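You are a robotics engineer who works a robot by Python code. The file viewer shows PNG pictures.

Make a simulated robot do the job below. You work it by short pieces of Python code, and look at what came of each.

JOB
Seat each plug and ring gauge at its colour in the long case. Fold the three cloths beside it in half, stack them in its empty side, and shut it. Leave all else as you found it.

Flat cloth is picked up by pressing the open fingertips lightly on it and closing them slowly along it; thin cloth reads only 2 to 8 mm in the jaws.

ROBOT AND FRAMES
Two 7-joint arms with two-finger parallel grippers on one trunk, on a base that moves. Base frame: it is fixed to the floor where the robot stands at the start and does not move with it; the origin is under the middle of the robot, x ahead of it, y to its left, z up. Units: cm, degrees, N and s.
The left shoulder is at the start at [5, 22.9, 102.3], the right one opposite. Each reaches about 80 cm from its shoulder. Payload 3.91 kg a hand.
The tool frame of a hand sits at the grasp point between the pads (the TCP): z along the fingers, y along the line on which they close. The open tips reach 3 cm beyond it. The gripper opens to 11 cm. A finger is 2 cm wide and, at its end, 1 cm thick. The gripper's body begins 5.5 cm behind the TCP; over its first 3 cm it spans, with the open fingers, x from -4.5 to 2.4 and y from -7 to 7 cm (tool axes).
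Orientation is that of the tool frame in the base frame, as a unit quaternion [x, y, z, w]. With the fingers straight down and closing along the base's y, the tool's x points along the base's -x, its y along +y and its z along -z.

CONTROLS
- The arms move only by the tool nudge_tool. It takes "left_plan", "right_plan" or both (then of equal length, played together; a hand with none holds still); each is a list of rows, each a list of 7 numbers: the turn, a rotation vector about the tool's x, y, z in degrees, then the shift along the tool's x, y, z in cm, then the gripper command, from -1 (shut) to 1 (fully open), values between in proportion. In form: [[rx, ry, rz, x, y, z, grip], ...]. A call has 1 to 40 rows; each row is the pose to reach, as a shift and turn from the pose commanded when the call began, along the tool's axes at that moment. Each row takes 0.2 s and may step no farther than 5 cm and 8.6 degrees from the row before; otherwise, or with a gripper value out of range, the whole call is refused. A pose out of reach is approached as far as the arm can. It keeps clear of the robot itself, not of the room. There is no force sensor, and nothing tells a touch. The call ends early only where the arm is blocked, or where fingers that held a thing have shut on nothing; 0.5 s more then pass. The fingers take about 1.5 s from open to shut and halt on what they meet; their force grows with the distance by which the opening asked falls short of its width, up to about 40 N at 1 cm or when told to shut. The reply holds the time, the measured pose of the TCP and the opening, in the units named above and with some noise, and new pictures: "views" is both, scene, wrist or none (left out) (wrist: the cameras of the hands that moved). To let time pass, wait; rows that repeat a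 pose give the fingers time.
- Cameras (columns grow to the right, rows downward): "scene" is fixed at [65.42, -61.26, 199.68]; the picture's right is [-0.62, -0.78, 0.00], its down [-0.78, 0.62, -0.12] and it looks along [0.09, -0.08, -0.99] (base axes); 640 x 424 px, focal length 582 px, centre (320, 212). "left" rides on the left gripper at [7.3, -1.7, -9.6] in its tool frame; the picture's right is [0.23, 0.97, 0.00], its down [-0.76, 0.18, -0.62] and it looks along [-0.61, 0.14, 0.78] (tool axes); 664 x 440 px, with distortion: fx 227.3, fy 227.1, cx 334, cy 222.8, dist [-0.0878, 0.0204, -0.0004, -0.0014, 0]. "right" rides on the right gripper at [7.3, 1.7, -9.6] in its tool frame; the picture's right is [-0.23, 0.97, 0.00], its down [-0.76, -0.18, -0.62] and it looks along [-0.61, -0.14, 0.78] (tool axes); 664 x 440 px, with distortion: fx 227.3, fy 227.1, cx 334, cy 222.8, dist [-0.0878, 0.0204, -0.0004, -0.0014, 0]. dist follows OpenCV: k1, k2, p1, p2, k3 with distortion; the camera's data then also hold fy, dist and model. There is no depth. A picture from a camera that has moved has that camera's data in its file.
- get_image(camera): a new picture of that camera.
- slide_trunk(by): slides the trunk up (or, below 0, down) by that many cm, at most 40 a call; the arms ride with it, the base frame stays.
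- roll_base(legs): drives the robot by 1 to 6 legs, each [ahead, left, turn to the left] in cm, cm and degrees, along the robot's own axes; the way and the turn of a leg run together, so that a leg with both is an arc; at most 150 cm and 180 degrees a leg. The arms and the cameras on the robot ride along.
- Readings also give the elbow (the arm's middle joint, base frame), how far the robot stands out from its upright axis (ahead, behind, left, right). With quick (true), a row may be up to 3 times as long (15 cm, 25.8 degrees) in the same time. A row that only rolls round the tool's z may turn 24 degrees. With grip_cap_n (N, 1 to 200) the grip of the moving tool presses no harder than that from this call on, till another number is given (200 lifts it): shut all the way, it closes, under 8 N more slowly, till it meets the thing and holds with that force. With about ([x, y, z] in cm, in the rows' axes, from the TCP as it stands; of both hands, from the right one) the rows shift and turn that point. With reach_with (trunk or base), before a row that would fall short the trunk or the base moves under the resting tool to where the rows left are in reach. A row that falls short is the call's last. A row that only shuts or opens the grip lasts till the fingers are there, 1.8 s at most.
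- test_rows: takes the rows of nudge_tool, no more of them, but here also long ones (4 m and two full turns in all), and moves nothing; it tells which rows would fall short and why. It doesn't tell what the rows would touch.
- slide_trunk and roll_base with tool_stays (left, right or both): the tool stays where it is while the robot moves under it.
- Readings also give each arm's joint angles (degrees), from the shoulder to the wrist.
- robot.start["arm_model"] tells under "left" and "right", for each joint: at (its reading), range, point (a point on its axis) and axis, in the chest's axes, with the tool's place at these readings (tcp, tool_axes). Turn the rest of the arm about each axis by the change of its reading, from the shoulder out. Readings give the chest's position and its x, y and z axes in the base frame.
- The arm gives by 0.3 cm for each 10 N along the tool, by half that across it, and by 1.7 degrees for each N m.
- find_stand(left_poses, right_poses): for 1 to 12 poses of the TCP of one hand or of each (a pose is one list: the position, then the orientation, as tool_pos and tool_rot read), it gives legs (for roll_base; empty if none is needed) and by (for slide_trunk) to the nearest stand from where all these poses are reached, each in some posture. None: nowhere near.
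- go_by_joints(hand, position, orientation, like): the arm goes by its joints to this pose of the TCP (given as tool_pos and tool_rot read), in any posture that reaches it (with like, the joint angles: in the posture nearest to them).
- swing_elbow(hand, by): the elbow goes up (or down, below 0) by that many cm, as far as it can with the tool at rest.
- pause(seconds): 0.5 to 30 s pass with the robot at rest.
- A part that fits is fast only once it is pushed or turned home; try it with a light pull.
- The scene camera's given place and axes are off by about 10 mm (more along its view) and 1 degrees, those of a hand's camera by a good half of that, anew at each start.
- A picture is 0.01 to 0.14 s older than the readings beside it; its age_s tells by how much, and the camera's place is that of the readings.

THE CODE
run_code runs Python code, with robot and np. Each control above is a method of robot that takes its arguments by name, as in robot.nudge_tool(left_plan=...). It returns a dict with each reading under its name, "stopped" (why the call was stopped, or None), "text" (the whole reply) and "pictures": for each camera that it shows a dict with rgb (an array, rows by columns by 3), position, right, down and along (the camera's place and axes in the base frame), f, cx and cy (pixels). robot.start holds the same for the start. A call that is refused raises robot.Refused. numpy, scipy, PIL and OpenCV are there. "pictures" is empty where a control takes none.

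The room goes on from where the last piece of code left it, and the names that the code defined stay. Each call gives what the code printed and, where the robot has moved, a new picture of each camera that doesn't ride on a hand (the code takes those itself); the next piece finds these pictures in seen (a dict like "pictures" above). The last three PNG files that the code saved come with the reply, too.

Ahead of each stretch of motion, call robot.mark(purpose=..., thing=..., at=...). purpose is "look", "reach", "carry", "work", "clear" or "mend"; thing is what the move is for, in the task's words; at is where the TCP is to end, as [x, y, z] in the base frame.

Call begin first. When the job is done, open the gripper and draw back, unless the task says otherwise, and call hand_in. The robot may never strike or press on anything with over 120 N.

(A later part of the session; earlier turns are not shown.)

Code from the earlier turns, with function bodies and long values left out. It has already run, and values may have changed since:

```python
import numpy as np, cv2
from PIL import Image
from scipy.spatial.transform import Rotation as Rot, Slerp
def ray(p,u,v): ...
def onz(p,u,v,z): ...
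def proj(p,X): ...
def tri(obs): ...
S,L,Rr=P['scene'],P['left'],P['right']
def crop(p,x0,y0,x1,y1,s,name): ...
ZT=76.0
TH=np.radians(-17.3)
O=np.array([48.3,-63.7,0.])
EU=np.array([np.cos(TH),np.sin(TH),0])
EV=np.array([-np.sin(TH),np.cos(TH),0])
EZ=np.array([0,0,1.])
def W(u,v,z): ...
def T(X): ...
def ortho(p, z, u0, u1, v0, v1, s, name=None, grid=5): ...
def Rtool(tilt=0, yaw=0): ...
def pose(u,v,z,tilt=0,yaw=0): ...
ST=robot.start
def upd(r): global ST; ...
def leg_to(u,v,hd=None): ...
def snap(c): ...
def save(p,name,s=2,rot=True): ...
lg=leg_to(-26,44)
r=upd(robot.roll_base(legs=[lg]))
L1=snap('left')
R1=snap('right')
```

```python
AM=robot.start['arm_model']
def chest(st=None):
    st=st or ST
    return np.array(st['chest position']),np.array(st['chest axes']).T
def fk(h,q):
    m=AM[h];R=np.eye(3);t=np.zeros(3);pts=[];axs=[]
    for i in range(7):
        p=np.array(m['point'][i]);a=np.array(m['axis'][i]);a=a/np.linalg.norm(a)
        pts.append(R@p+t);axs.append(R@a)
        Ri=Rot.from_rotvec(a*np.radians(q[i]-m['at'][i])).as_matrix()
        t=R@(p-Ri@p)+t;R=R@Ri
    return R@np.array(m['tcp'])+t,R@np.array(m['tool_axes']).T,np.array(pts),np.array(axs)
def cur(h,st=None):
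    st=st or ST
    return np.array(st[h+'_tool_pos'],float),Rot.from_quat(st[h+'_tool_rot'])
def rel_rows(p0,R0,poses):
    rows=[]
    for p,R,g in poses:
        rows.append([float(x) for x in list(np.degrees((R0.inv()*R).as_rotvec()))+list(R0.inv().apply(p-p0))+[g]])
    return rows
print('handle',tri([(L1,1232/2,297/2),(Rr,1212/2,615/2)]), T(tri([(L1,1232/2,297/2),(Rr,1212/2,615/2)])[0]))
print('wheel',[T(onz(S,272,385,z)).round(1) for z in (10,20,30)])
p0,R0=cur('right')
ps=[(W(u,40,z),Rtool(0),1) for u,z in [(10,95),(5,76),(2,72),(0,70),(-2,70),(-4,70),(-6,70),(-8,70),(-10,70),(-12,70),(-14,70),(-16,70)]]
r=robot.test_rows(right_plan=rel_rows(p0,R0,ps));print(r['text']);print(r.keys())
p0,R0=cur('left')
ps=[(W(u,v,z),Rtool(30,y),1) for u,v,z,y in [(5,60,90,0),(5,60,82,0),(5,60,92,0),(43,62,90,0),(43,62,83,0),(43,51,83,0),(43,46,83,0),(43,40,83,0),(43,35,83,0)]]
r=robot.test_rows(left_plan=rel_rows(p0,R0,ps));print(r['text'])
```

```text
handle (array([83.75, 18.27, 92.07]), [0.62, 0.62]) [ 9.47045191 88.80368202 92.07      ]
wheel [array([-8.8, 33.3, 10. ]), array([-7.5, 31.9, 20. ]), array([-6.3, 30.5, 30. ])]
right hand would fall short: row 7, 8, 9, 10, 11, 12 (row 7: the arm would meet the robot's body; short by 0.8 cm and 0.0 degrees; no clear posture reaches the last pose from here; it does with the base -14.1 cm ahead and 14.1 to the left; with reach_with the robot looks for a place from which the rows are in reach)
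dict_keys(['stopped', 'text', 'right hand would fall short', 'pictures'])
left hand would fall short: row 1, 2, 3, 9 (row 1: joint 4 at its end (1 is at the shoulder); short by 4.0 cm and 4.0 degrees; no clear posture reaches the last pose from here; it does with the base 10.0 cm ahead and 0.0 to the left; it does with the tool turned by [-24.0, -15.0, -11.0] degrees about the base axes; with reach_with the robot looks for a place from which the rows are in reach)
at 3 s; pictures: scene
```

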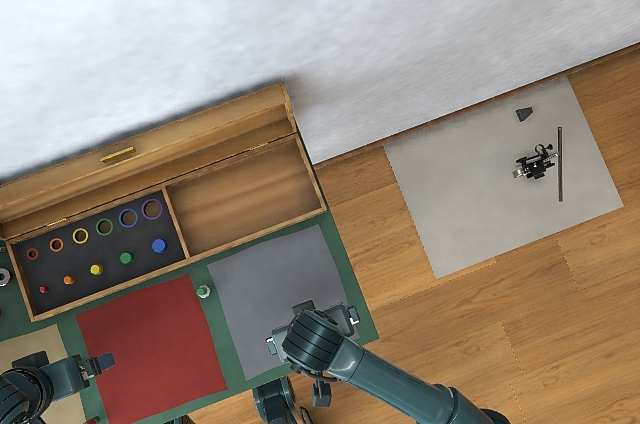

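```python
def zoom(p,x0,y0,x1,y1,s,name=None,tick=10,pts=None):
    a=cv2.resize(np.ascontiguousarray(p['rgb'][y0:y1,x0:x1]),None,fx=s,fy=s,interpolation=cv2.INTER_CUBIC)
    for x in range((x0//tick+1)*tick,x1,tick):
        X=int((x-x0+.5)*s);cv2.line(a,(X,0),(X,6),(255,0,255),1);cv2.putText(a,str(x),(X-12,18),0,.35,(255,0,255),1)
    for y in range((y0//tick+1)*tick,y1,tick):
        Y=int((y-y0+.5)*s);cv2.line(a,(0,Y),(6,Y),(255,0,255),1);cv2.putText(a,str(y),(8,Y+4),0,.35,(255,0,255),1)
    if pts is not None:
        for x,y in pts:
            cv2.circle(a,(int(round((x-x0+.5)*s-.5)),int(round((y-y0+.5)*s-.5))),1,(0,255,255),-1)
    if name: Image.fromarray(a).save(name)
    return a
def tt(obs):
    X,e=tri([(p,u/2-.25,v/2-.25) for p,u,v in obs]);return T(X).round(2),e
print('case FL top',tt([(S,66,641),(L1,803,373),(R1,1313,328)]))
print('case FR top',tt([(S,654,421),(L1,142,233),(R1,612,441)]))
print('case BL top',tt([(S,12,482),(L1,748,490),(R1,1203,474)]))
print('lid R top inner',tt([(S,570,208),(L1,63,517)]))
print('red hole',tt([(S,65,508),(L1,729,453),(R1,1172,440)]))
print('yel hole',tt([(S,161,471),(L1,646,437),(R1,1077,455)]))
print('purple hole',tt([(S,304,418),(L1,512,411)]))
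print('yel peg top',tt([(S,191,539),(L1,650,385),(R1,1100,406)]))
print('green plug top',tt([(S,401,584),(L1,460,233),(R1,937,338)]))
print('yel plug top',tt([(S,140,748),(L1,817,244)]))
print('red far R corner',tt([(S,378,548),(L1,503,273),(R1,928,353)]))
print('red far L corner',tt([(S,151,631),(L1,743,326),(R1,1194,308)]))
print('tan far R corner',tt([(S,114,648),(L1,779,335),(R1,1240,300)]))
print('grey far R corner',tt([(S,638,448),(L1,200,208),(R1,634,404)]))
print('red near L corner',tt([(L,525,400),(L1,849,39)]))
print('tan near L corner',tt([(L,727,492),(L1,1141,157),(Rr,1146,477)]))
print('red plug top',tt([(L,521,459),(L1,877,103)]))
zoom(L1,370,30,500,270,5,'a.png');zoom(R1,430,60,664,260,5,'b.png')
```

```text
case FL top (array([28.94, 64.93, 80.43]), [1.04, 0.55, 0.55])
case FR top (array([28.05,  0.26, 80.04]), [1.03, 0.68, 0.45])
case BL top (array([46.6 , 64.88, 80.5 ]), [0.65, 0.42, 0.42])
lid R top inner (array([46.81,  1.4 , 98.89]), [0.68, 0.68])
red hole (array([42.56, 61.4 , 78.45]), [0.54, 0.22, 0.41])
yel hole (array([42.61, 50.82, 78.19]), [0.47, 0.28, 0.43])
purple hole (array([42.6 , 34.51, 77.82]), [0.45, 0.45])
yel peg top (array([34.47, 49.69, 79.6 ]), [0.53, 0.36, 0.42])
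green plug top (array([21.96, 30.49, 81.71]), [0.71, 0.63, 0.29])
yel plug top (array([17.08, 64.33, 72.  ]), [0.09, 0.09])
red far R corner (array([26.81, 32.67, 75.99]), [0.63, 0.53, 0.37])
red far L corner (array([27.05, 58.22, 76.29]), [1.08, 0.61, 0.64])
tan far R corner (array([26.98, 62.3 , 76.41]), [0.92, 0.57, 0.46])
grey far R corner (array([26.35,  2.75, 76.05]), [1.05, 0.86, 0.21])
red near L corner (array([ 0.85, 58.25, 77.91]), [0.4, 0.4])
tan near L corner (array([ 1.76, 87.67, 77.36]), [0.19, 0.85, 0.68])
red plug top (array([ 4.7 , 60.38, 83.4 ]), [0.27, 0.27])
at 3 s; pictures: a.png, b.png
```

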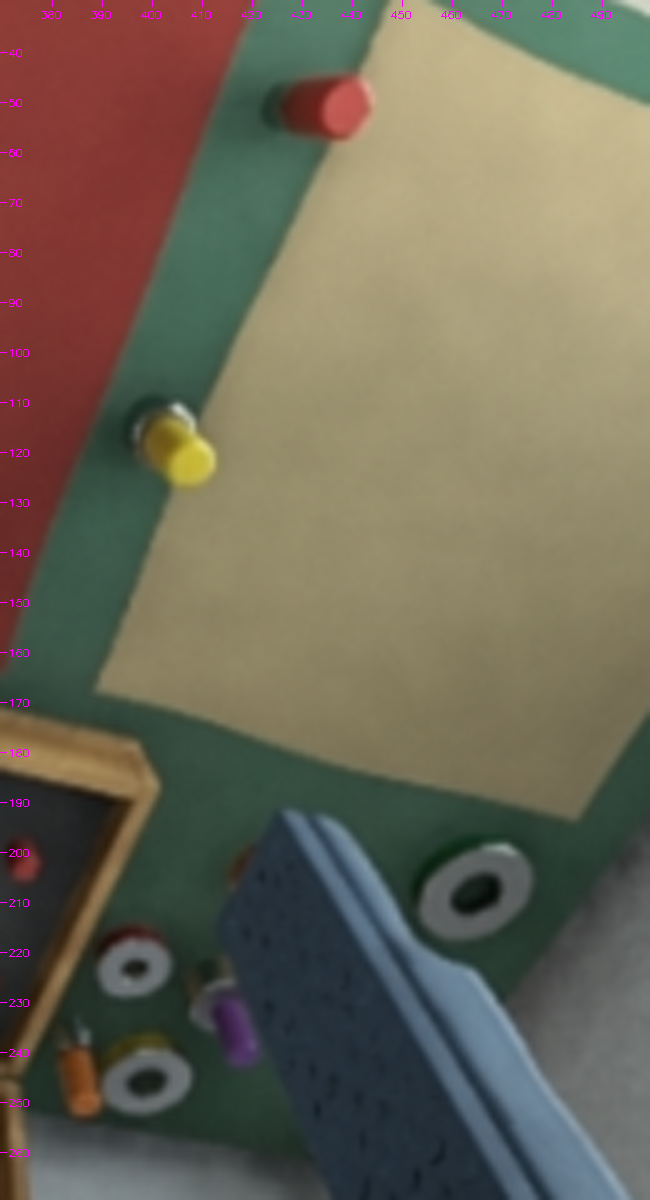

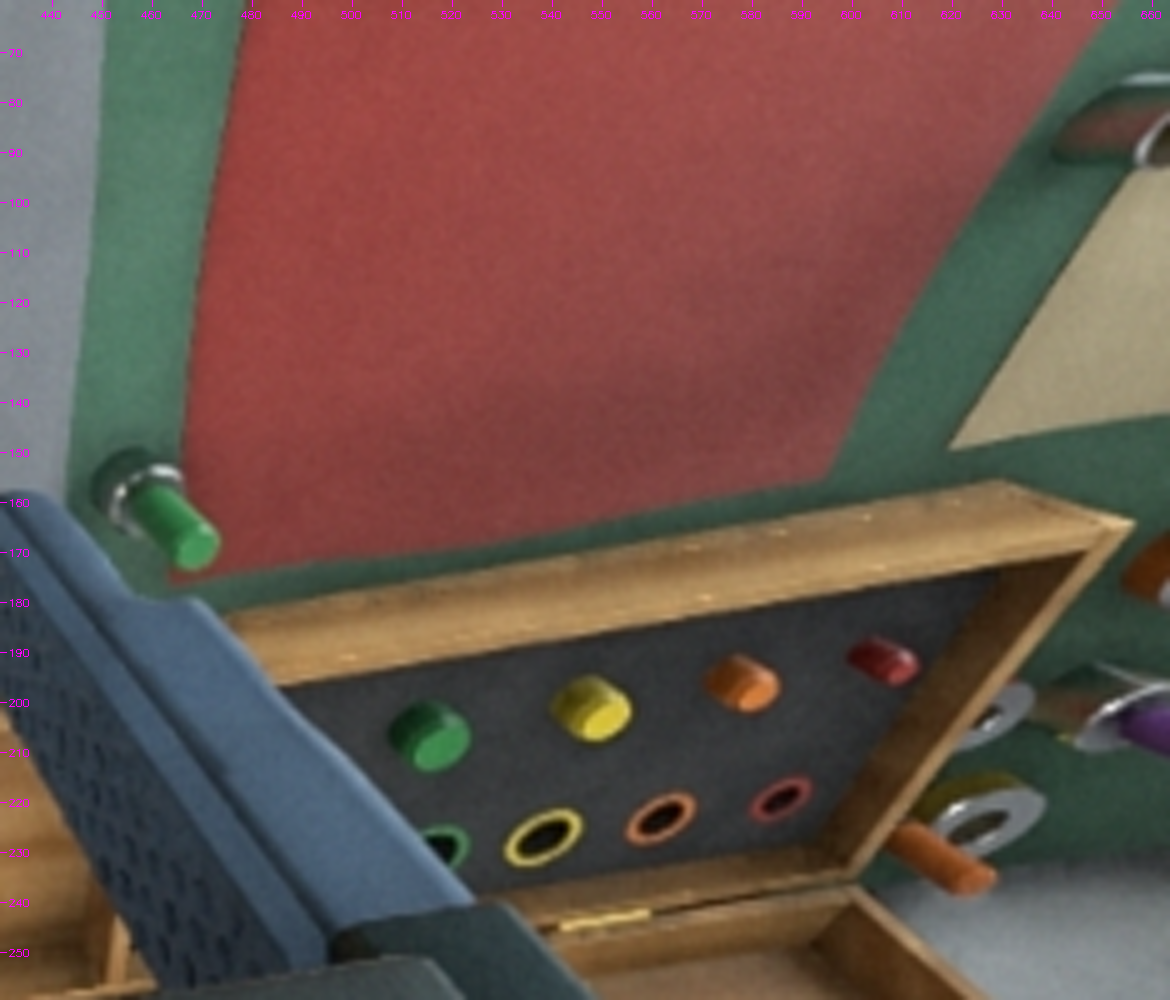

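```python
CMD={h:cur(h) for h in('left','right')}; GR={'left':1.0,'right':1.0}
def gw(w): return float(np.clip(w/5.5-1,-1,1))
def wp(p,R,g=None,r=3.0,v=4.2): return dict(p=np.array(p,float),R=R,g=g,r=r,v=v)
def build(plans,acc=1.4,vend=0.5):
    # plans: {hand:[waypoints]} equal counts -> {hand:[(p,R,g)]}
    hs=list(plans);n=len(plans[hs[0]]);K={}
    for h in hs:
        p0,R0=CMD[h];g=GR[h];a=[np.r_[p0,0,0,0,g]]
        for w in plans[h]:
            g=g if w['g'] is None else w['g']
            a.append(np.r_[w['p'],np.degrees((R0.inv()*w['R']).as_rotvec()),g])
        K[h]=np.array(a)
    X=np.hstack([K[h] for h in hs])
    def ln(d):
        d=np.atleast_2d(d);return np.max([np.maximum(np.linalg.norm(d[:,7*i:7*i+3],axis=1),np.linalg.norm(d[:,7*i+3:7*i+6],axis=1)*0.56) for i in range(len(hs))],0)
    Ls=ln(np.diff(X,axis=0));ws=plans[hs[0]]
    pts=[X[0]];vs=[ws[0]['v']]
    def line(a,b,v):
        m=max(2,int(ln(b-a)[0]/.1))
        for t in np.linspace(0,1,m)[1:]: pts.append(a+(b-a)*t);vs.append(v)
    for i in range(n):
        if i<n-1 and ws[i]['r']>0 and Ls[i]>1e-3 and Ls[i+1]>1e-3:
            ra=min(ws[i]['r'],Ls[i]*(.5 if i else .9));rb=min(ws[i]['r'],Ls[i+1]*(.5 if i<n-2 else .9))
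            A=X[i+1]+(X[i]-X[i+1])*ra/Ls[i];B=X[i+1]+(X[i+2]-X[i+1])*rb/Ls[i+1]
            line(pts[-1].copy(),A,ws[i]['v']);vc=min(max(ws[i]['v'],ws[i+1]['v']),max(.8,.9*min(ra,rb)))
            for t in np.linspace(0,1,30)[1:]: pts.append((1-t)**2*A+2*t*(1-t)*X[i+1]+t*t*B);vs.append(vc)
        else:
            line(pts[-1].copy(),X[i+1],ws[i]['v'])
            if i<n-1: vs[-1]=min(vs[-1],.5)
    pts=np.array(pts);vs=np.array(vs,float);ds=np.maximum(ln(np.diff(pts,axis=0)),1e-6)
    vs[0]=min(vs[0],.8);vs[-1]=min(vs[-1],vend)
    for i in range(1,len(vs)): vs[i]=min(vs[i],np.sqrt(vs[i-1]**2+2*acc*ds[i-1]))
    for i in range(len(vs)-2,-1,-1): vs[i]=min(vs[i],np.sqrt(vs[i+1]**2+2*acc*ds[i]))
    t=np.r_[0,np.cumsum(ds/((vs[1:]+vs[:-1])/2))];N=max(1,int(np.ceil(t[-1]-1e-6)))
    Y=np.stack([np.interp(np.arange(1,N+1)*t[-1]/N,t,pts[:,j]) for j in range(pts.shape[1])],1)
    return {h:[(y[7*i:7*i+3],CMD[h][1]*Rot.from_rotvec(np.radians(y[7*i+3:7*i+6])),float(np.clip(y[7*i+6],-1,1))) for y in Y] for i,h in enumerate(hs)}
def status(hs=('left','right')):
    for h in hs:
        p,R=cur(h);E=(Rtool(0).inv()*R);M=R.as_matrix()
        print(h,'tcp',T(p).round(2),'zax',(T(M[:,2]+O)).round(3),'yax',(T(M[:,1]+O)).round(3),'w',ST[h+'_grip_width'],'elbow',T(ST[h+'_elbow']).round(0),'q',ST[h+'_joint angles'])
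    print('t',ST['time'],'base',T(list(ST['robot x, y, heading'][:2])+[0]).round(1),ST['robot x, y, heading'][2],'chest z',ST['chest position'][2],'out',ST['stands out'],'stopped',ST['stopped'])
def send(seq,sync=True,test=False,**kw):
    hs=list(seq);N=len(seq[hs[0]]);r=None
    for s in range(0,N,40):
        a={h+'_plan':rel_rows(*CMD[h],seq[h][s:s+40]) for h in hs}
        if test:
            r=robot.test_rows(**a);print(N,r['text']);return r
        r=upd(robot.nudge_tool(**a,**kw))
        bad=r['stopped'] is not None or 'short' in r['text']
        for h in hs:
            p,R,g=seq[h][s:s+40][-1];GR[h]=g;CMD[h]=(p,R)
            pm,Rm=cur(h);e=T(pm+O-p);ea=np.degrees((Rm*R.inv()).magnitude())
            if bad or np.linalg.norm(e)>.25 or ea>.7: print(' ',h,'off',e.round(2),round(ea,2))
            if bad or sync: CMD[h]=(pm,Rm)
        if bad: print('!!',r['text']);return r
    return r
def go(h,wps,sync=True,test=False,acc=1.4,vend=.5,**kw): return send(build({h:wps},acc,vend),sync,test,**kw)
def mark(purpose,thing,p): robot.mark(purpose=purpose,thing=thing,at=[round(float(x),1) for x in p])
RP=Rtool(20)
def tcp_for(G,R,d=1.5): return np.array(G)-R.apply([0,0,d])
pre=tcp_for(W(4.9,60.4,81),RP)+np.array([0,0,8.5])
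w=[wp(pre,RP,gw(4.5))]
go('left',w+[wp(pre-[0,0,8.5],RP)],test=True)
```

```text
12 left hand would fall short: row 8, 9, 10, 11, 12 (row 8: joint 4 at its end (1 is at the shoulder); short by 0.4 cm and 0.0 degrees; the last pose is in reach with the trunk moved by 10.0 cm; with reach_with the robot looks for a place from which the rows are in reach)
at 3 s; pictures: scene
```

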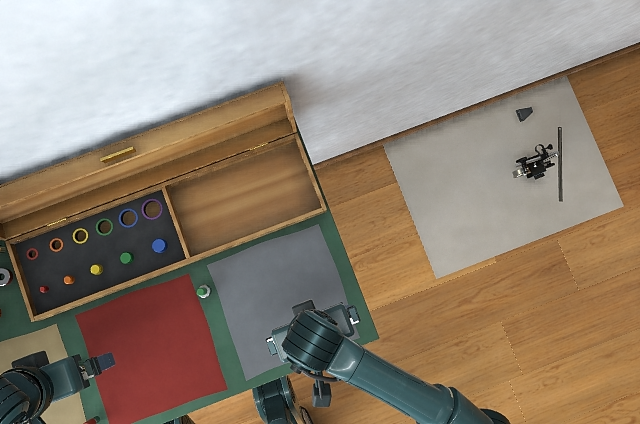

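```python
for j4 in (2,10,20,30,45,90,130,140,144):
    q=np.array(AM['left']['at']);q[3]=j4;p,R,pts,ax=fk('left',q);print(j4,np.linalg.norm(pts[5]-pts[1]).round(1),end='; ')
print()
from scipy.optimize import least_squares
def ik(h,p,R,q0,st=None,base=None,w=0.002):
    c,A=base if base is not None else chest(st)
    pl=A.T@(p-c);Rl=A.T@R.as_matrix();rg=np.array(AM[h]['range'])
    q0=np.clip(q0,rg[:,0]+.01,rg[:,1]-.01)
    def f(q):
        pp,RR,_,_=fk(h,q);return np.r_[pp-pl,20*Rot.from_matrix(RR@Rl.T).as_rotvec(),w*(q-q0)]
    s=least_squares(f,q0,bounds=(rg[:,0],rg[:,1]))
    return s.x,np.linalg.norm(s.fun[:6]),T(c+A@fk(h,s.x)[2][3])
def basep(u,v,z): return W(u,v,z),Rot.from_euler('z',TH).as_matrix()
np.set_printoptions(suppress=True,linewidth=200)
for tilt in (10,15,20):
  for z in (102.3,112):
    q=np.array(ST['left_joint angles']);R=Rtool(tilt);print('tilt',tilt,'chest',z)
    for (u,v,zz,bu) in [(4.9,60.4,90,-25.6),(4.9,60.4,81,-25.6),(42.6,61.4,84,-19),(42.6,35,84,-19),(46,84,79,-19),(16,60,81,-19)]:
        q,e,el=ik('left',tcp_for(W(u,v,zz),R),R,q,base=basep(bu,42,z));print('  ',(u,v,zz),q.round(0),round(e,2),el.round(0))
```

```text
2 61.1; 10 61.1; 20 60.8; 30 60.0; 45 57.9; 90 46.0; 130 29.4; 140 24.6; 144 22.7; 
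tilt 10 chest 102.3
   (4.9, 60.4, 90) [ 138.   53. -120.  142.  105.  -74.   80.] 0.0 [ -7.  89. 117.]
   (4.9, 60.4, 81) [ 124.   50. -129.  144.   83.  -66.   90.] 0.19 [ -2.  88. 113.]
   (42.6, 61.4, 84) [ 105.   26. -114.   67.  103.  -72.   37.] 0.0 [ 14.  77. 109.]
   (42.6, 35, 84) [  95.  -21. -111.   17.  107.  -80.   38.] 0.01 [ 14.  52. 104.]
   (46, 84, 79) [  93.   34. -110.   33.  108.  -72.   -3.] 0.0 [ 13.  81. 103.]
   (16, 60, 81) [ 102.   54. -106.  135.   81.  -79.   82.] 0.0 [  5.  89. 106.]
tilt 10 chest 112
   (4.9, 60.4, 90) [ 120.   51. -126.  144.   81.  -68.   91.] 0.15 [ -2.  88. 121.]
   (4.9, 60.4, 81) [ 103.   47. -133.  140.   59.  -63.   99.] 0.0 [  1.  87. 116.]
   (42.6, 61.4, 84) [  91.   27. -109.   65.   93.  -66.   39.] 0.0 [ 15.  77. 112.]
   (42.6, 35, 84) [ 82. -23. -96.  13.  85. -74.  37.] 0.23 [ 13.  51. 108.]
   (46, 84, 79) [ 77.  26. -89.  16.  93. -68. -11.] 0.0 [ 14.  77. 106.]
   (16, 60, 81) [ 65.  54. -87. 131.  58. -84.  78.] 0.0 [  4.  89. 104.]
tilt 15 chest 102.3
   (4.9, 60.4, 90) [ 139.   53. -120.  144.  101.  -74.   84.] 0.49 [ -7.  89. 117.]
   (4.9, 60.4, 81) [ 124.   49. -129.  144.   80.  -66.   93.] 1.43 [ -2.  87. 113.]
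   (42.6, 61.4, 84) [ 106.   29. -115.   73.   99.  -67.   42.] 0.0 [ 13.  78. 109.]
   (42.6, 35, 84) [  99.  -14. -111.   35.  103.  -74.   49.] 0.0 [ 15.  55. 106.]
   (46, 84, 79) [  94.   40. -110.   44.  104.  -65.    3.] 0.0 [ 11.  83. 103.]
   (16, 60, 81) [ 101.   55. -106.  139.   74.  -79.   86.] 0.0 [  5.  89. 106.]
tilt 15 chest 112
   (4.9, 60.4, 90) [ 118.   51. -125.  144.   77.  -69.   93.] 1.39 [ -2.  88. 121.]
   (4.9, 60.4, 81) [ 101.   48. -132.  142.   50.  -67.  104.] 0.0 [  1.  87. 115.]
   (42.6, 61.4, 84) [  91.   29. -109.   71.   86.  -62.   44.] 0.0 [ 14.  78. 112.]
   (42.6, 35, 84) [  86.  -16. -106.   30.   89.  -69.   49.] 0.0 [ 15.  55. 109.]
   (46, 84, 79) [ 79.  36. -98.  35.  97. -59.  -1.] 0.0 [ 12.  81. 107.]
   (16, 60, 81) [ 70.  55. -95. 134.  52. -81.  83.] 0.0 [  4.  89. 105.]
tilt 20 chest 102.3
   (4.9, 60.4, 90) [ 140.   52. -121.  144.   99.  -73.   85.] 1.75 [ -7.  88. 117.]
   (4.9, 60.4, 81) [ 123.   47. -129.  144.   76.  -66.   96.] 2.66 [ -1.  87. 113.]
   (42.6, 61.4, 84) [ 108.   31. -117.   79.   94.  -62.   47.] 0.0 [ 12.  79. 110.]
   (42.6, 35, 84) [ 101.  -11. -112.   45.   98.  -69.   56.] 0.0 [ 16.  57. 107.]
   (46, 84, 79) [  95.   44. -111.   53.  102.  -59.    7.] 0.0 [  9.  85. 104.]
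   (16, 60, 81) [ 100.   56. -106.  142.   67.  -80.   89.] 0.0 [  5.  89. 105.]
tilt 20 chest 112
   (4.9, 60.4, 90) [ 116.   50. -123.  144.   73.  -71.   95.] 2.61 [ -1.  88. 120.]
   (4.9, 60.4, 81) [  97.   49. -131.  144.   42.  -71.  107.] 0.27 [  1.  87. 113.]
   (42.6, 61.4, 84) [  91.   32. -109.   76.   80.  -59.   50.] 0.0 [ 13.  80. 112.]
   (42.6, 35, 84) [  86.  -11. -106.   41.   82.  -66.   57.] 0.0 [ 16.  57. 109.]
   (46, 84, 79) [ 78.  41. -97.  45.  93. -53.   4.] 0.0 [ 10.  84. 107.]
   (16, 60, 81) [ 67.  55. -94. 137.  44. -82.  86.] 0.0 [  4.  89. 104.]
at 3 s; pictures: none, as the robot has not moved
```

```python
def roll(u,v,hd=None,**kw):
    r=upd(robot.roll_base(legs=[leg_to(u,v,hd)],**kw))
    for h in CMD: CMD[h]=cur(h)
    if r['stopped']: print(r['text'])
    return r
RP=Rtool(18)
pre=tcp_for(W(4.9,60.4,81),RP)+np.array([0,0,7.5])
mark('reach','red plug gauge',pre)
roll(-33,33.5)
L2=snap('left');R2=snap('right')
w=[wp(pre,RP,gw(4.5))]
r=go('left',w+[wp(pre-[0,0,7.5],RP)],test=True)
if 'short' not in r['text']:
    go('left',w)
status()
L3=snap('left');save(L2,'a.png',rot=False);save(L3,'b.png',rot=False)
```

```text
13 every row is in reach
left tcp [ 4.34 60.33 89.88] zax [ 0.307  0.002 -0.952] yax [0.003 1.    0.003] w 4.38 elbow [-19.  85. 110.] q [132.7, 70.1, -124.1, 133.8, 88.5, -76.8, 61.3]
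right tcp [  1.26  -0.12 106.91] zax [-0.007 -0.005 -1.   ] yax [-0.001  1.    -0.005] w 10.99 elbow [-22. -16. 117.] q [161.4, 62.8, -131.4, 107.4, -55.8, 106.4, -141.9]
t 7.3 base [-33.1  33.6   0. ] -17.5 chest z 102.37 out [40.0, 30.0, 58.0, 57.0] stopped None
at 7 s; pictures: scene, a.png, b.png
```

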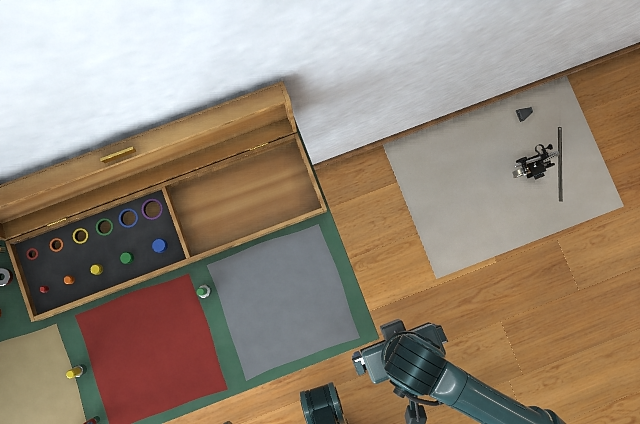

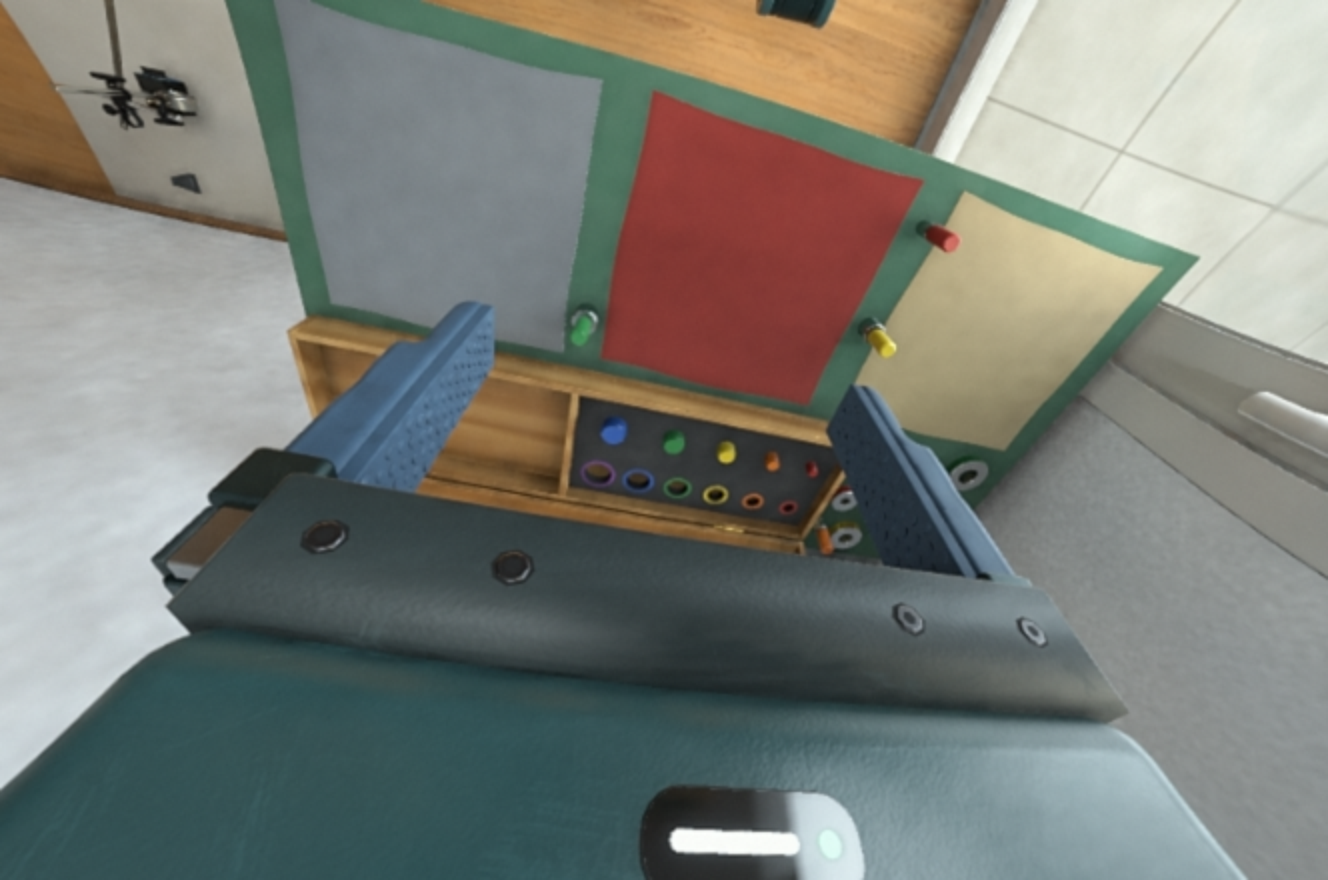

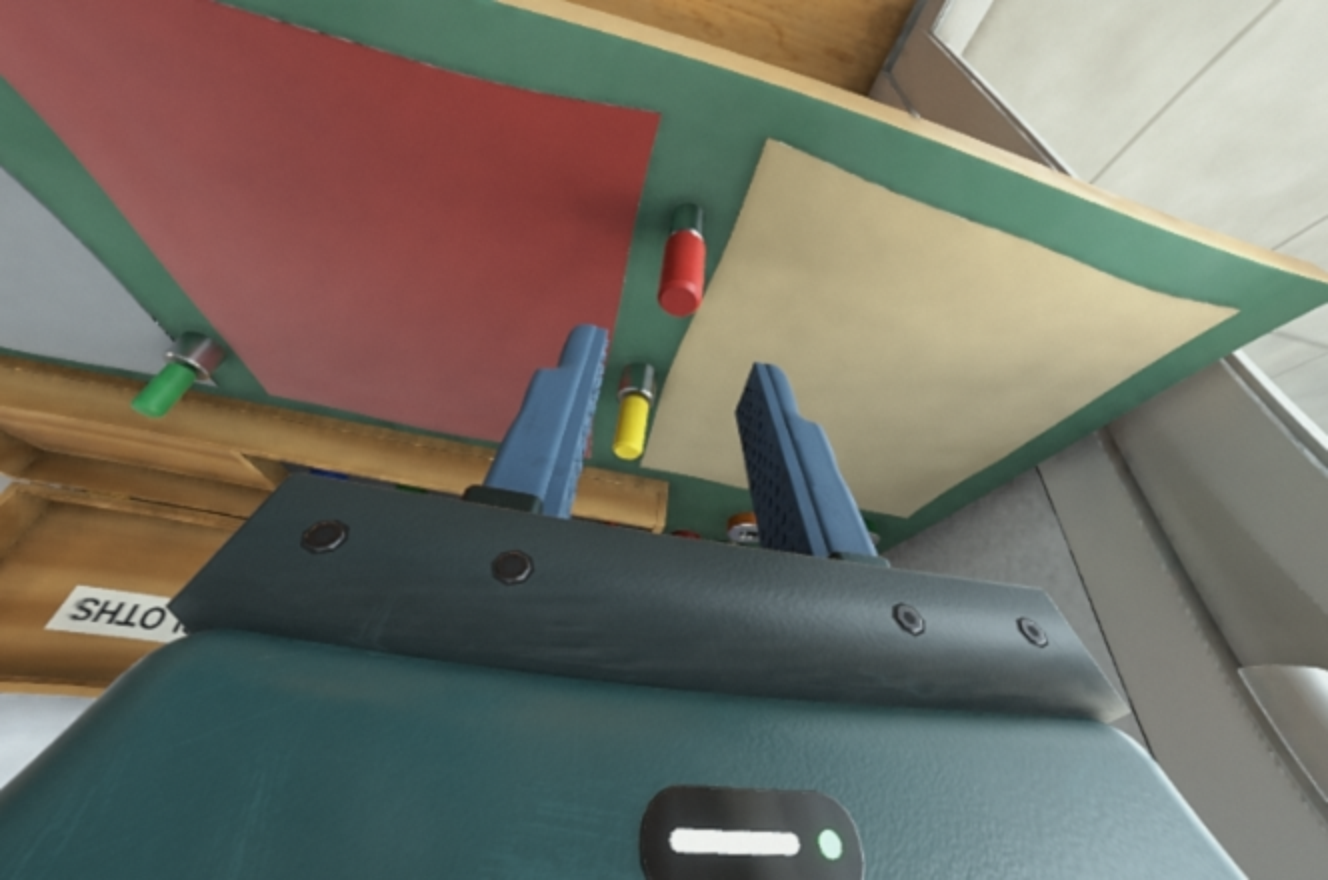

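```python
def tool2w(X,h='left',st=None):
    p,R=cur(h,st);return p+R.apply(X)
c=[[sx,sy*4.38/2,z] for sx in(-1,1) for sy in(-1,1) for z in (3,0)]
zoom(L3,260,90,430,270,6,'a.png',pts=proj(L3,tool2w(c)))
a=zoom(L2,190,135,270,235,7);b=zoom(L2,400,175,480,275,7);Image.fromarray(np.hstack([a,b])).save('b.png')
print(proj(L3,tool2w(c)).round(1))
# noise of told camera pose and of readings
for i in range(4):
    r=robot.get_image(camera='left');p=r['pictures']['left'];print(p['position'],p['along'],p['right'],r.get('left_tool_pos'))
p,R=cur('left');print(R.inv().apply(L3['position']-p),R.inv().apply([L3['right'],L3['down'],L3['along']]))
```

```text
[[297.8 198.8]
 [291.  228.3]
 [362.2 211.2]
 [367.3 241.6]
 [302.2 171.3]
 [295.5 198.1]
 [371.8 185.9]
 [379.3 214.3]]
[60.46 -6.08 96.69] [ 0.8228 -0.1087 -0.5578] [ 0.0861  0.994  -0.0666] None
[60.46 -6.08 96.69] [ 0.8228 -0.1087 -0.5578] [ 0.0861  0.994  -0.0666] None
[60.46 -6.08 96.69] [ 0.8228 -0.1087 -0.5578] [ 0.0861  0.994  -0.0666] None
[60.46 -6.08 96.69] [ 0.8228 -0.1087 -0.5578] [ 0.0861  0.994  -0.0666] None
[ 7.28377089 -1.70201934 -9.51569292] [[ 0.22685288  0.97386988  0.00003332]
 [-0.7621629   0.17748119 -0.62256342]
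 [-0.60632041  0.14115255  0.78256495]]
at 7 s; pictures: a.png, b.png
```

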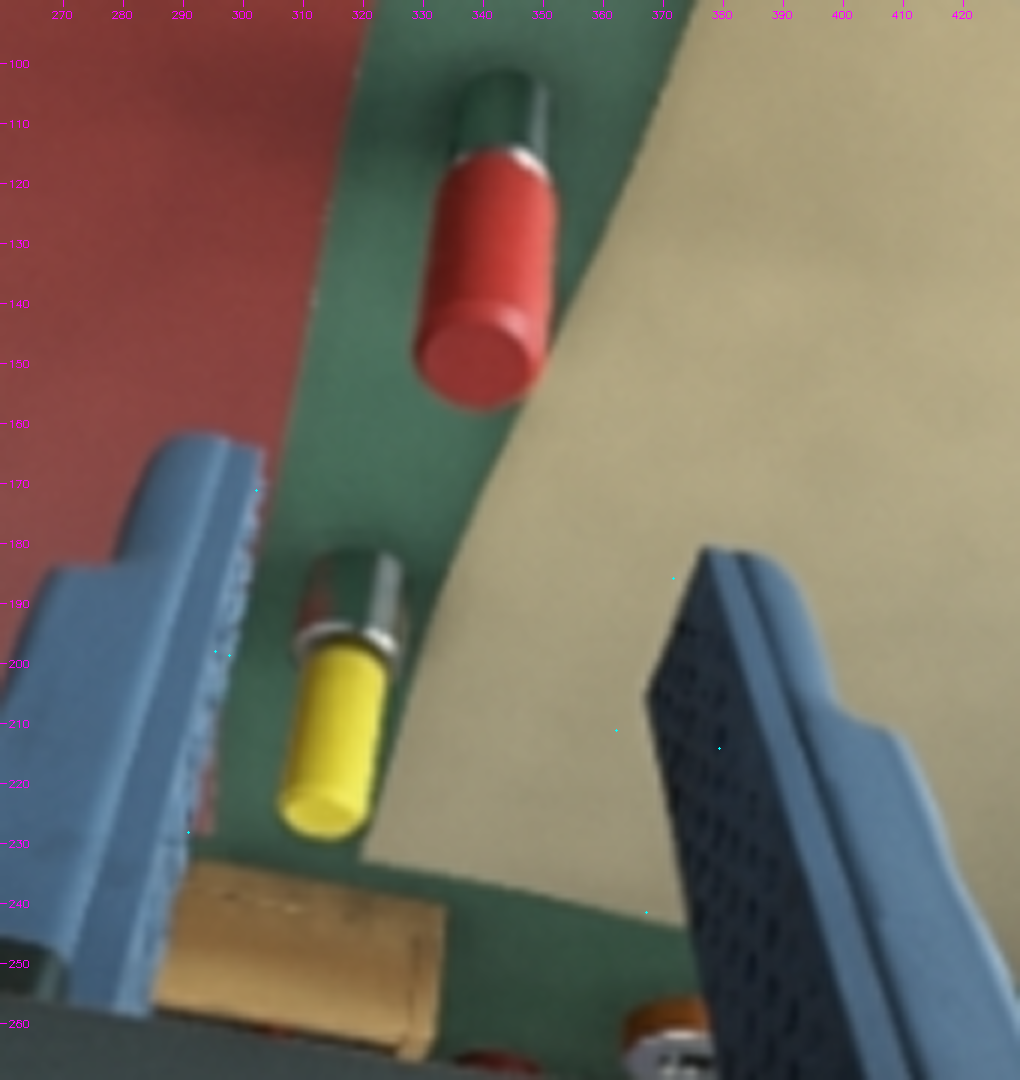

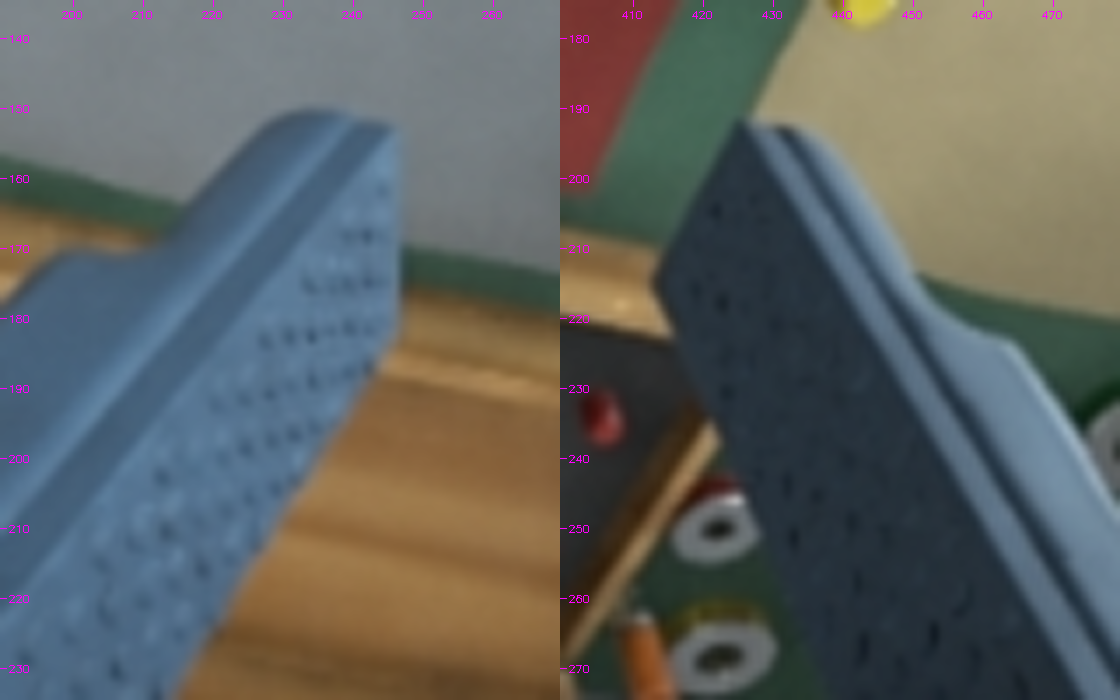

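```python
IM=dict(S=S,L0=L,L1=L1,L2=L2,L3=L3,R0=Rr,R1=R1,R2=R2)
def subpix(p,u,v,win=4):
    a=p['rgb'].astype('f4');best=None
    # corner on the colour channel mix with the most contrast
    x,y=int(round(u)),int(round(v));pa=a[max(y-win,0):y+win+1,max(x-win,0):x+win+1].reshape(-1,3)
    d=np.linalg.svd(pa-pa.mean(0),full_matrices=False)[2][0]
    g=(a@d).astype('f4')
    c=cv2.cornerSubPix(g,np.array([[[u,v]]],'f4'),(win,win),(-1,-1),(3,40,.01))[0,0]
    return c if np.hypot(c[0]-u,c[1]-v)<2.2 else np.array([u,v])
raw={
'greyNL':dict(S=(493,760),L0=(269,282),R0=(692,446),R1=(909,37),L2=(603,79)),
'greyNR':dict(S=(720,676),R1=(552,121)),
'greyFR':dict(S=(638,448),L1=(200,208),R1=(634,404),L2=(331,303)),
'greyFL':dict(S=(415,530),L1=(461,265),L2=(564,351)),
'redNR':dict(S=(454,777),L0=(309,298),R0=(728,447),R1=(974,16),L2=(653,91)),
'redNL':dict(L0=(525,400),L1=(849,39),L2=(923,181),L3=(660,113)),
'redFR':dict(S=(378,548),L1=(503,273),L2=(602,357),L3=(268,395)),
'redFL':dict(S=(151,631),L1=(743,326),R1=(1194,308),L2=(810,403)),
'tanNR':dict(L0=(559,414),L1=(899,54),L2=(964,191),L3=(767,138)),
'tanNL':dict(L0=(727,492),L1=(1141,157),R0=(1146,477),L2=(1162,267),L3=(1239,310)),
'tanFR':dict(S=(114,648),L1=(779,335),R1=(1240,300),L3=(640,467)),
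'tanFL':dict(L1=(972,387),L2=(1007,450),L3=(907,518)),
'tabNL':dict(L1=(1186,142),L2=(1199,257)),
'tabNR':dict(S=(757,679),R1=(497,110)),
}
OBS=[]
for n,d in raw.items():
    for k,(u,v) in d.items():
        c=subpix(IM[k],u/2-.25,v/2-.25);OBS.append((n,k,c[0],c[1],0.7))
raw2={'hred':dict(S=(65,508),L1=(729,453),R1=(1172,440),L2=(788,508)),'hora':dict(S=(113,490),L1=(688,445),R1=(1125,447),L2=(752,501)),
'hyel':dict(S=(161,471),L1=(646,437),R1=(1077,455),L2=(715,494)),'hgre':dict(S=(209,454),L1=(602,428),L2=(677,487)),'hblu':dict(S=(257,436),L1=(557,419),L2=(638,480)),'hpur':dict(S=(304,418),L1=(512,411),L2=(598,472)),
'redtop':dict(L1=(877,103),L2=(951,242),L3=(679,301)),'yeltop':dict(S=(140,748),L1=(816,245),L2=(886,348),L3=(627,450)),
'caseFL':dict(S=(66,641),L1=(803,373),R1=(1313,328)),'caseFR':dict(S=(654,421),L1=(142,233),R1=(612,441),L2=(287,331)),'lidR':dict(S=(570,208),L1=(63,517))}
for n,d in raw2.items():
    for k,(u,v) in d.items(): OBS.append((n,k,u/2-.25,v/2-.25,1.0))
FING={'left':[((1,-1),4.38,303.3,164.3),((1,1),4.38,376.8,180.5),((-1,1),4.38,367.2,205.3),((1,-1),10.99,246.5,152.7),((-1,-1),10.99,246.8,182.5),((1,1),10.99,425.3,191.7),((-1,1),10.99,413,215)],
'right':[((1,-1),10.99,248,196.8),((-1,-1),10.99,259.5,218.5),((1,1),10.99,422.8,160.3),((-1,1),10.99,423,189)]}
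def camM(p):
    M=np.array([p['right'],p['down'],p['along']]).T;U,_,Vt=np.linalg.svd(M);return U@Vt
NOM={}
for h,sg in(('left',1),('right',-1)):
    M=np.array([[sg*.2269,.9739,0],[-.7622,sg*.1775,-.6226],[-.6063,sg*.1412,.7826]]).T;U,_,Vt=np.linalg.svd(M)
    NOM[h]=(np.array([7.3,-1.7*sg,-9.57]),U@Vt)
def toolof(p,h):
    t,M=NOM[h];R=camM(p)@M.T;return np.array(p['position'])-R@t,R
def mkcam(p,pos,M):
    q=dict(p);q['position']=pos;q['right'],q['down'],q['along']=M.T;return q
def mount(h,d): t,M=NOM[h];return t+d[:3],Rot.from_rotvec(np.radians(d[3:6])).as_matrix()@M
def run_ba(verbose=True):
    names=sorted({o[0] for o in OBS});ims=[k for k in IM if any(o[1]==k for o in OBS)]
    X0=[tri([(IM[o[1]],o[2],o[3]) for o in OBS if o[0]==n])[0] for n in names]
    x0=np.r_[np.zeros(12+4+6*len(ims)),np.ravel(X0)]
    def cams(x):
        C={}
        for i,k in enumerate(ims):
            e=x[16+6*i:22+6*i];E=Rot.from_rotvec(np.radians(e[3:])).as_matrix();p=IM[k]
            if k=='S': C[k]=mkcam(p,p['position']+e[:3],E@camM(p))
            else:
                h='left' if k[0]=='L' else 'right';t,M=mount(h,x[:6] if h=='left' else x[6:12]);tp,R=toolof(p,h)
                C[k]=mkcam(p,tp+e[:3]+E@R@t,E@R@M)
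        return C
    idx={k:[j for j,o in enumerate(OBS) if o[1]==k] for k in ims}
    def f(x):
        C=cams(x);X=x[16+6*len(ims):].reshape(-1,3);r=[]
        for k in ims:
            o=[OBS[j] for j in idx[k]]
            r.append(((proj(C[k],X[[names.index(a[0]) for a in o]])-[a[2:4] for a in o])/np.array([a[4] for a in o])[:,None]).ravel())
        for h,d in(('left',x[:6]),('right',x[6:12])):
            c=mkcam(L,*mount(h,d))
            r.append(((proj(c,[[s[0]*(1+x[12]),s[1]*(w/2+x[13]),3+x[14]] for s,w,_,_ in FING[h]])-[a[2:] for a in FING[h]])/.5).ravel())
        r+=[x[:12]/np.array([.4]*3+[.5]*3+[.4]*3+[.5]*3),x[12:16]/[.1,.05,.1,1]]
        for i,k in enumerate(ims): r.append(x[16+6*i:22+6*i]/([1,1,1.5,1,1,1] if k=='S' else [.3,.3,.2,.25,.25,.3]))
        zs=np.array([X[i,2] for i,n in enumerate(names) if n[:4] in('grey','tanN','tanF','redN','redF')]);r.append((zs-zs.mean())/.08)
        return np.concatenate(r)
    s=least_squares(f,x0,loss='soft_l1');x=s.x
    C=cams(x);X=dict(zip(names,x[16+6*len(ims):].reshape(-1,3)))
    if verbose:
        print('left',x[:6].round(2),'right',x[6:12].round(2),'fing',x[12:15].round(2))
        for i,k in enumerate(ims): print(k,x[16+6*i:22+6*i].round(2),'rms',np.sqrt(np.mean([(proj(C[k],X[OBS[j][0]])[0]-OBS[j][2:4])**2 for j in idx[k]])).round(2))
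        for n in names: print(n,T(X[n]).round(2),end='; ')
    return {'left':x[:6],'right':x[6:12]},C,X
CAL,CC,XX=run_ba()
a=zoom(R2,200,170,280,270,7);b=zoom(R2,400,140,480,240,7);Image.fromarray(np.hstack([a,b])).save('b.png');save(R2,'a.png',rot=False)
```

```text
left [-0.49  0.03  0.12  0.5  -0.2   0.02] right [ 0.07  0.01  0.11  0.16 -0.49 -0.06] fing [-0.04  0.07 -0.01]
S [-0.08 -0.13  0.95  0.21  0.61 -0.29] rms 0.28
L0 [-0.04  0.16  0.11 -0.03 -0.03  0.09] rms 0.2
L1 [-0.06 -0.16 -0.13  0.   -0.02  0.13] rms 0.24
L2 [-0.12 -0.19 -0.04  0.02  0.01  0.15] rms 0.31
L3 [-0.05 -0.15 -0.12 -0.31  0.07 -0.05] rms 0.11
R0 [ 0.12  0.21  0.06  0.17 -0.11 -0.01] rms 0.17
R1 [ 0.17  0.15  0.09 -0.06 -0.   -0.19] rms 0.54
caseFL [28.38 63.9  81.7 ]; caseFR [27.62  0.56 81.44]; greyFL [26.43 28.2  77.64]; greyFR [25.89  3.18 77.64]; greyNL [ 1.27 28.93 77.62]; greyNR [ 0.75  3.81 77.64]; hblu [41.37 39.48 79.79]; hgre [41.44 44.74 79.8 ]; hora [41.54 55.16 79.9 ]; hpur [41.36 34.29 79.74]; hred [41.66 60.35 79.89]; hyel [41.63 49.99 79.73]; lidR [46.24  1.51 99.43]; redFL [26.63 57.41 77.65]; redFR [26.21 32.3  77.61]; redNL [ 1.63 58.1  77.63]; redNR [ 1.08 33.02 77.62]; redtop [ 5.38 60.06 83.28]; tabNL [ 0.27 90.13 77.74]; tabNR [-0.95  0.02 77.13]; tanFL [27.27 86.4  77.64]; tanFR [26.65 61.4  77.63]; tanNL [ 2.06 87.31 77.63]; tanNR [ 1.44 62.19 77.65]; yeltop [15.86 59.59 83.18];
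at 7 s; pictures: b.png, a.png
```

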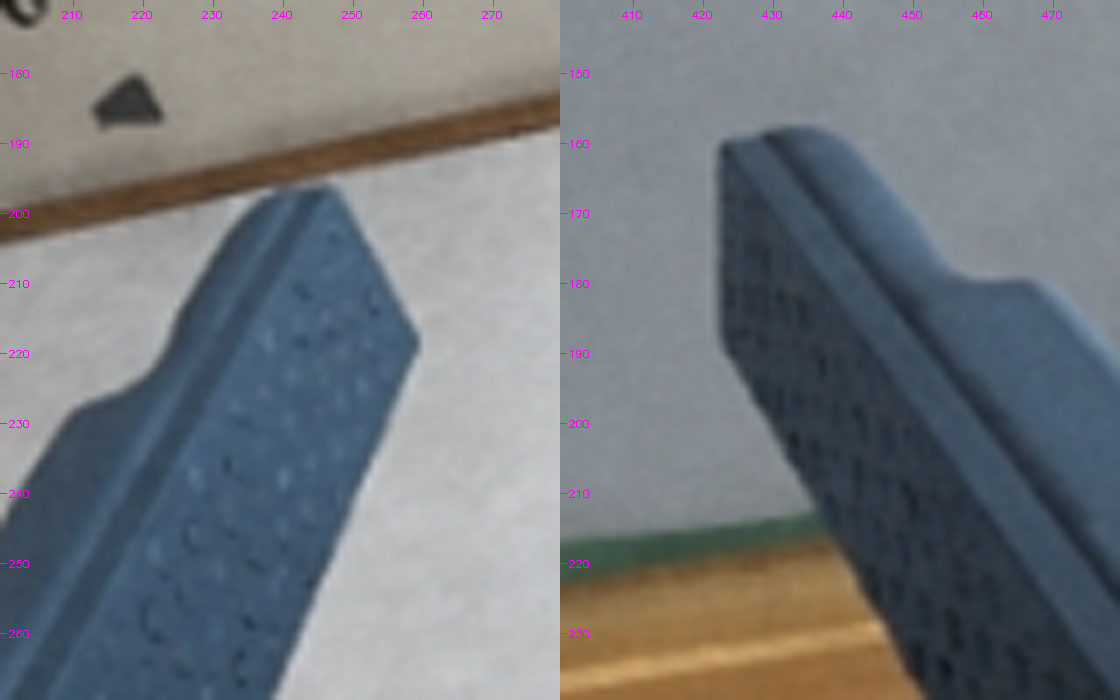

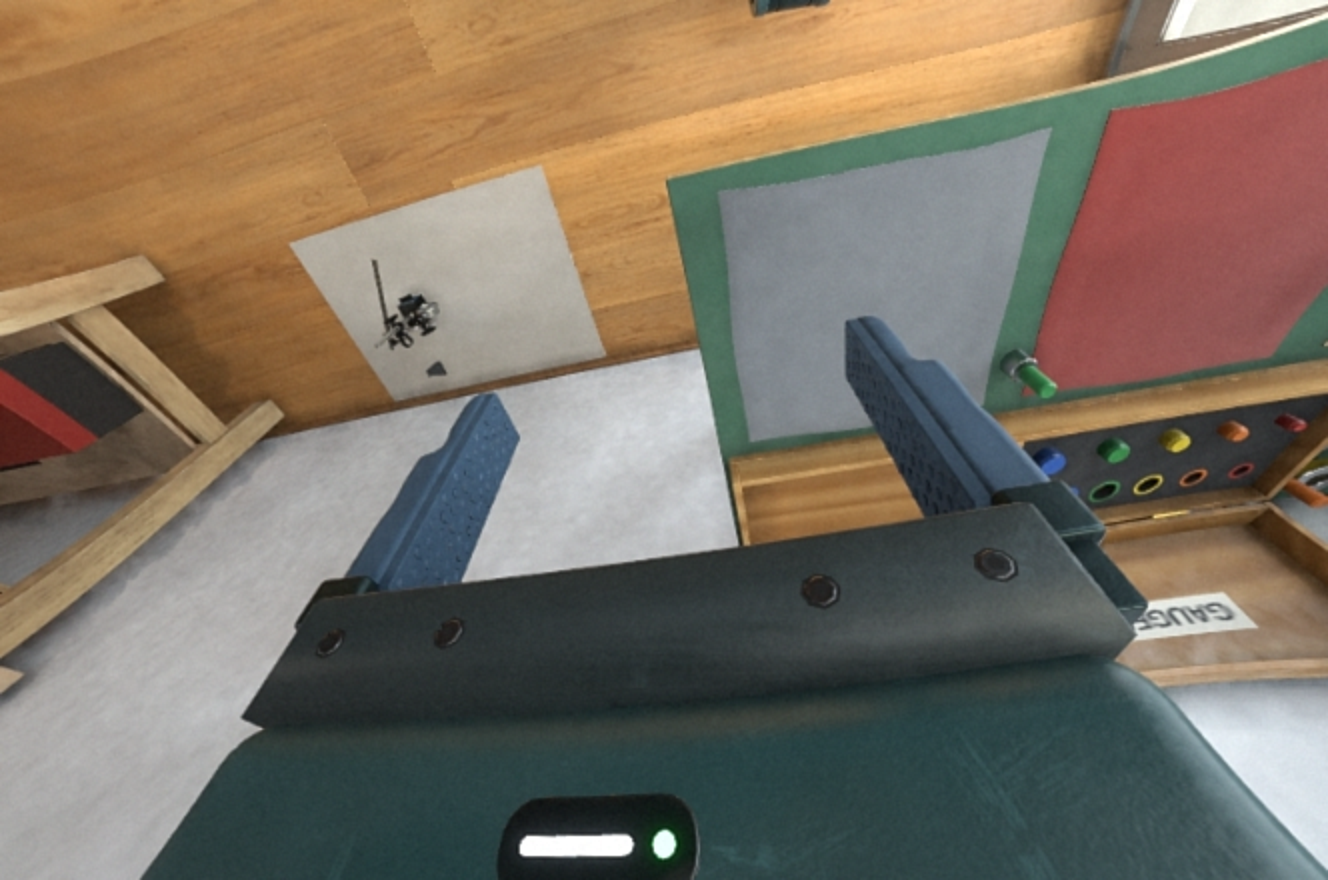

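```python
ZT=77.5
def fix(p,h):
    tp,R=toolof(p,h);t,M=mount(h,CAL[h]);q=mkcam(p,tp+R@t,R@M);q['tp']=tp;q['tR']=Rot.from_matrix(R);q['raw']=p;return q
def look(h='left'): return fix(snap(h),h)
def circ(c,r,n=48):
    a=np.linspace(0,2*np.pi,n,endpoint=False);return np.array(c)+r*(np.cos(a)[:,None]*EU+np.sin(a)[:,None]*EV)
def view(p,X,half=45,s=8,name='a.png',pts=None):
    c=proj(p,X)[0];x0=int(np.clip(c[0]-half,0,664-2*half));y0=int(np.clip(c[1]-half,0,440-2*half))
    return zoom(p,x0,y0,x0+2*half,y0+2*half,s,name,pts=None if pts is None else proj(p,np.vstack(pts)))
c3=fix(L3,'left')
print(T(onz(c3,339.3,150.3,83.13)), T(onz(c3,343,101,ZT-.1)))
rp=onz(c3,339.3,150.3,83.13);rp[2]=0
view(c3,rp+[0,0,80.5],40,12,pts=[circ(rp+[0,0,77.4],.6),circ(rp+[0,0,79.6],.6),circ(rp+[0,0,82.9],.7),circ(rp+[0,0,83.13],.55)]);
Sx=CC['S']
ortho(Sx,79.8,26,50,28,68,26,'b.png',2);
```

```text
[ 5.5979489  60.29340645 83.13      ] [ 4.87206103 60.09585088 77.4       ]
at 7 s; pictures: a.png, b.png
```

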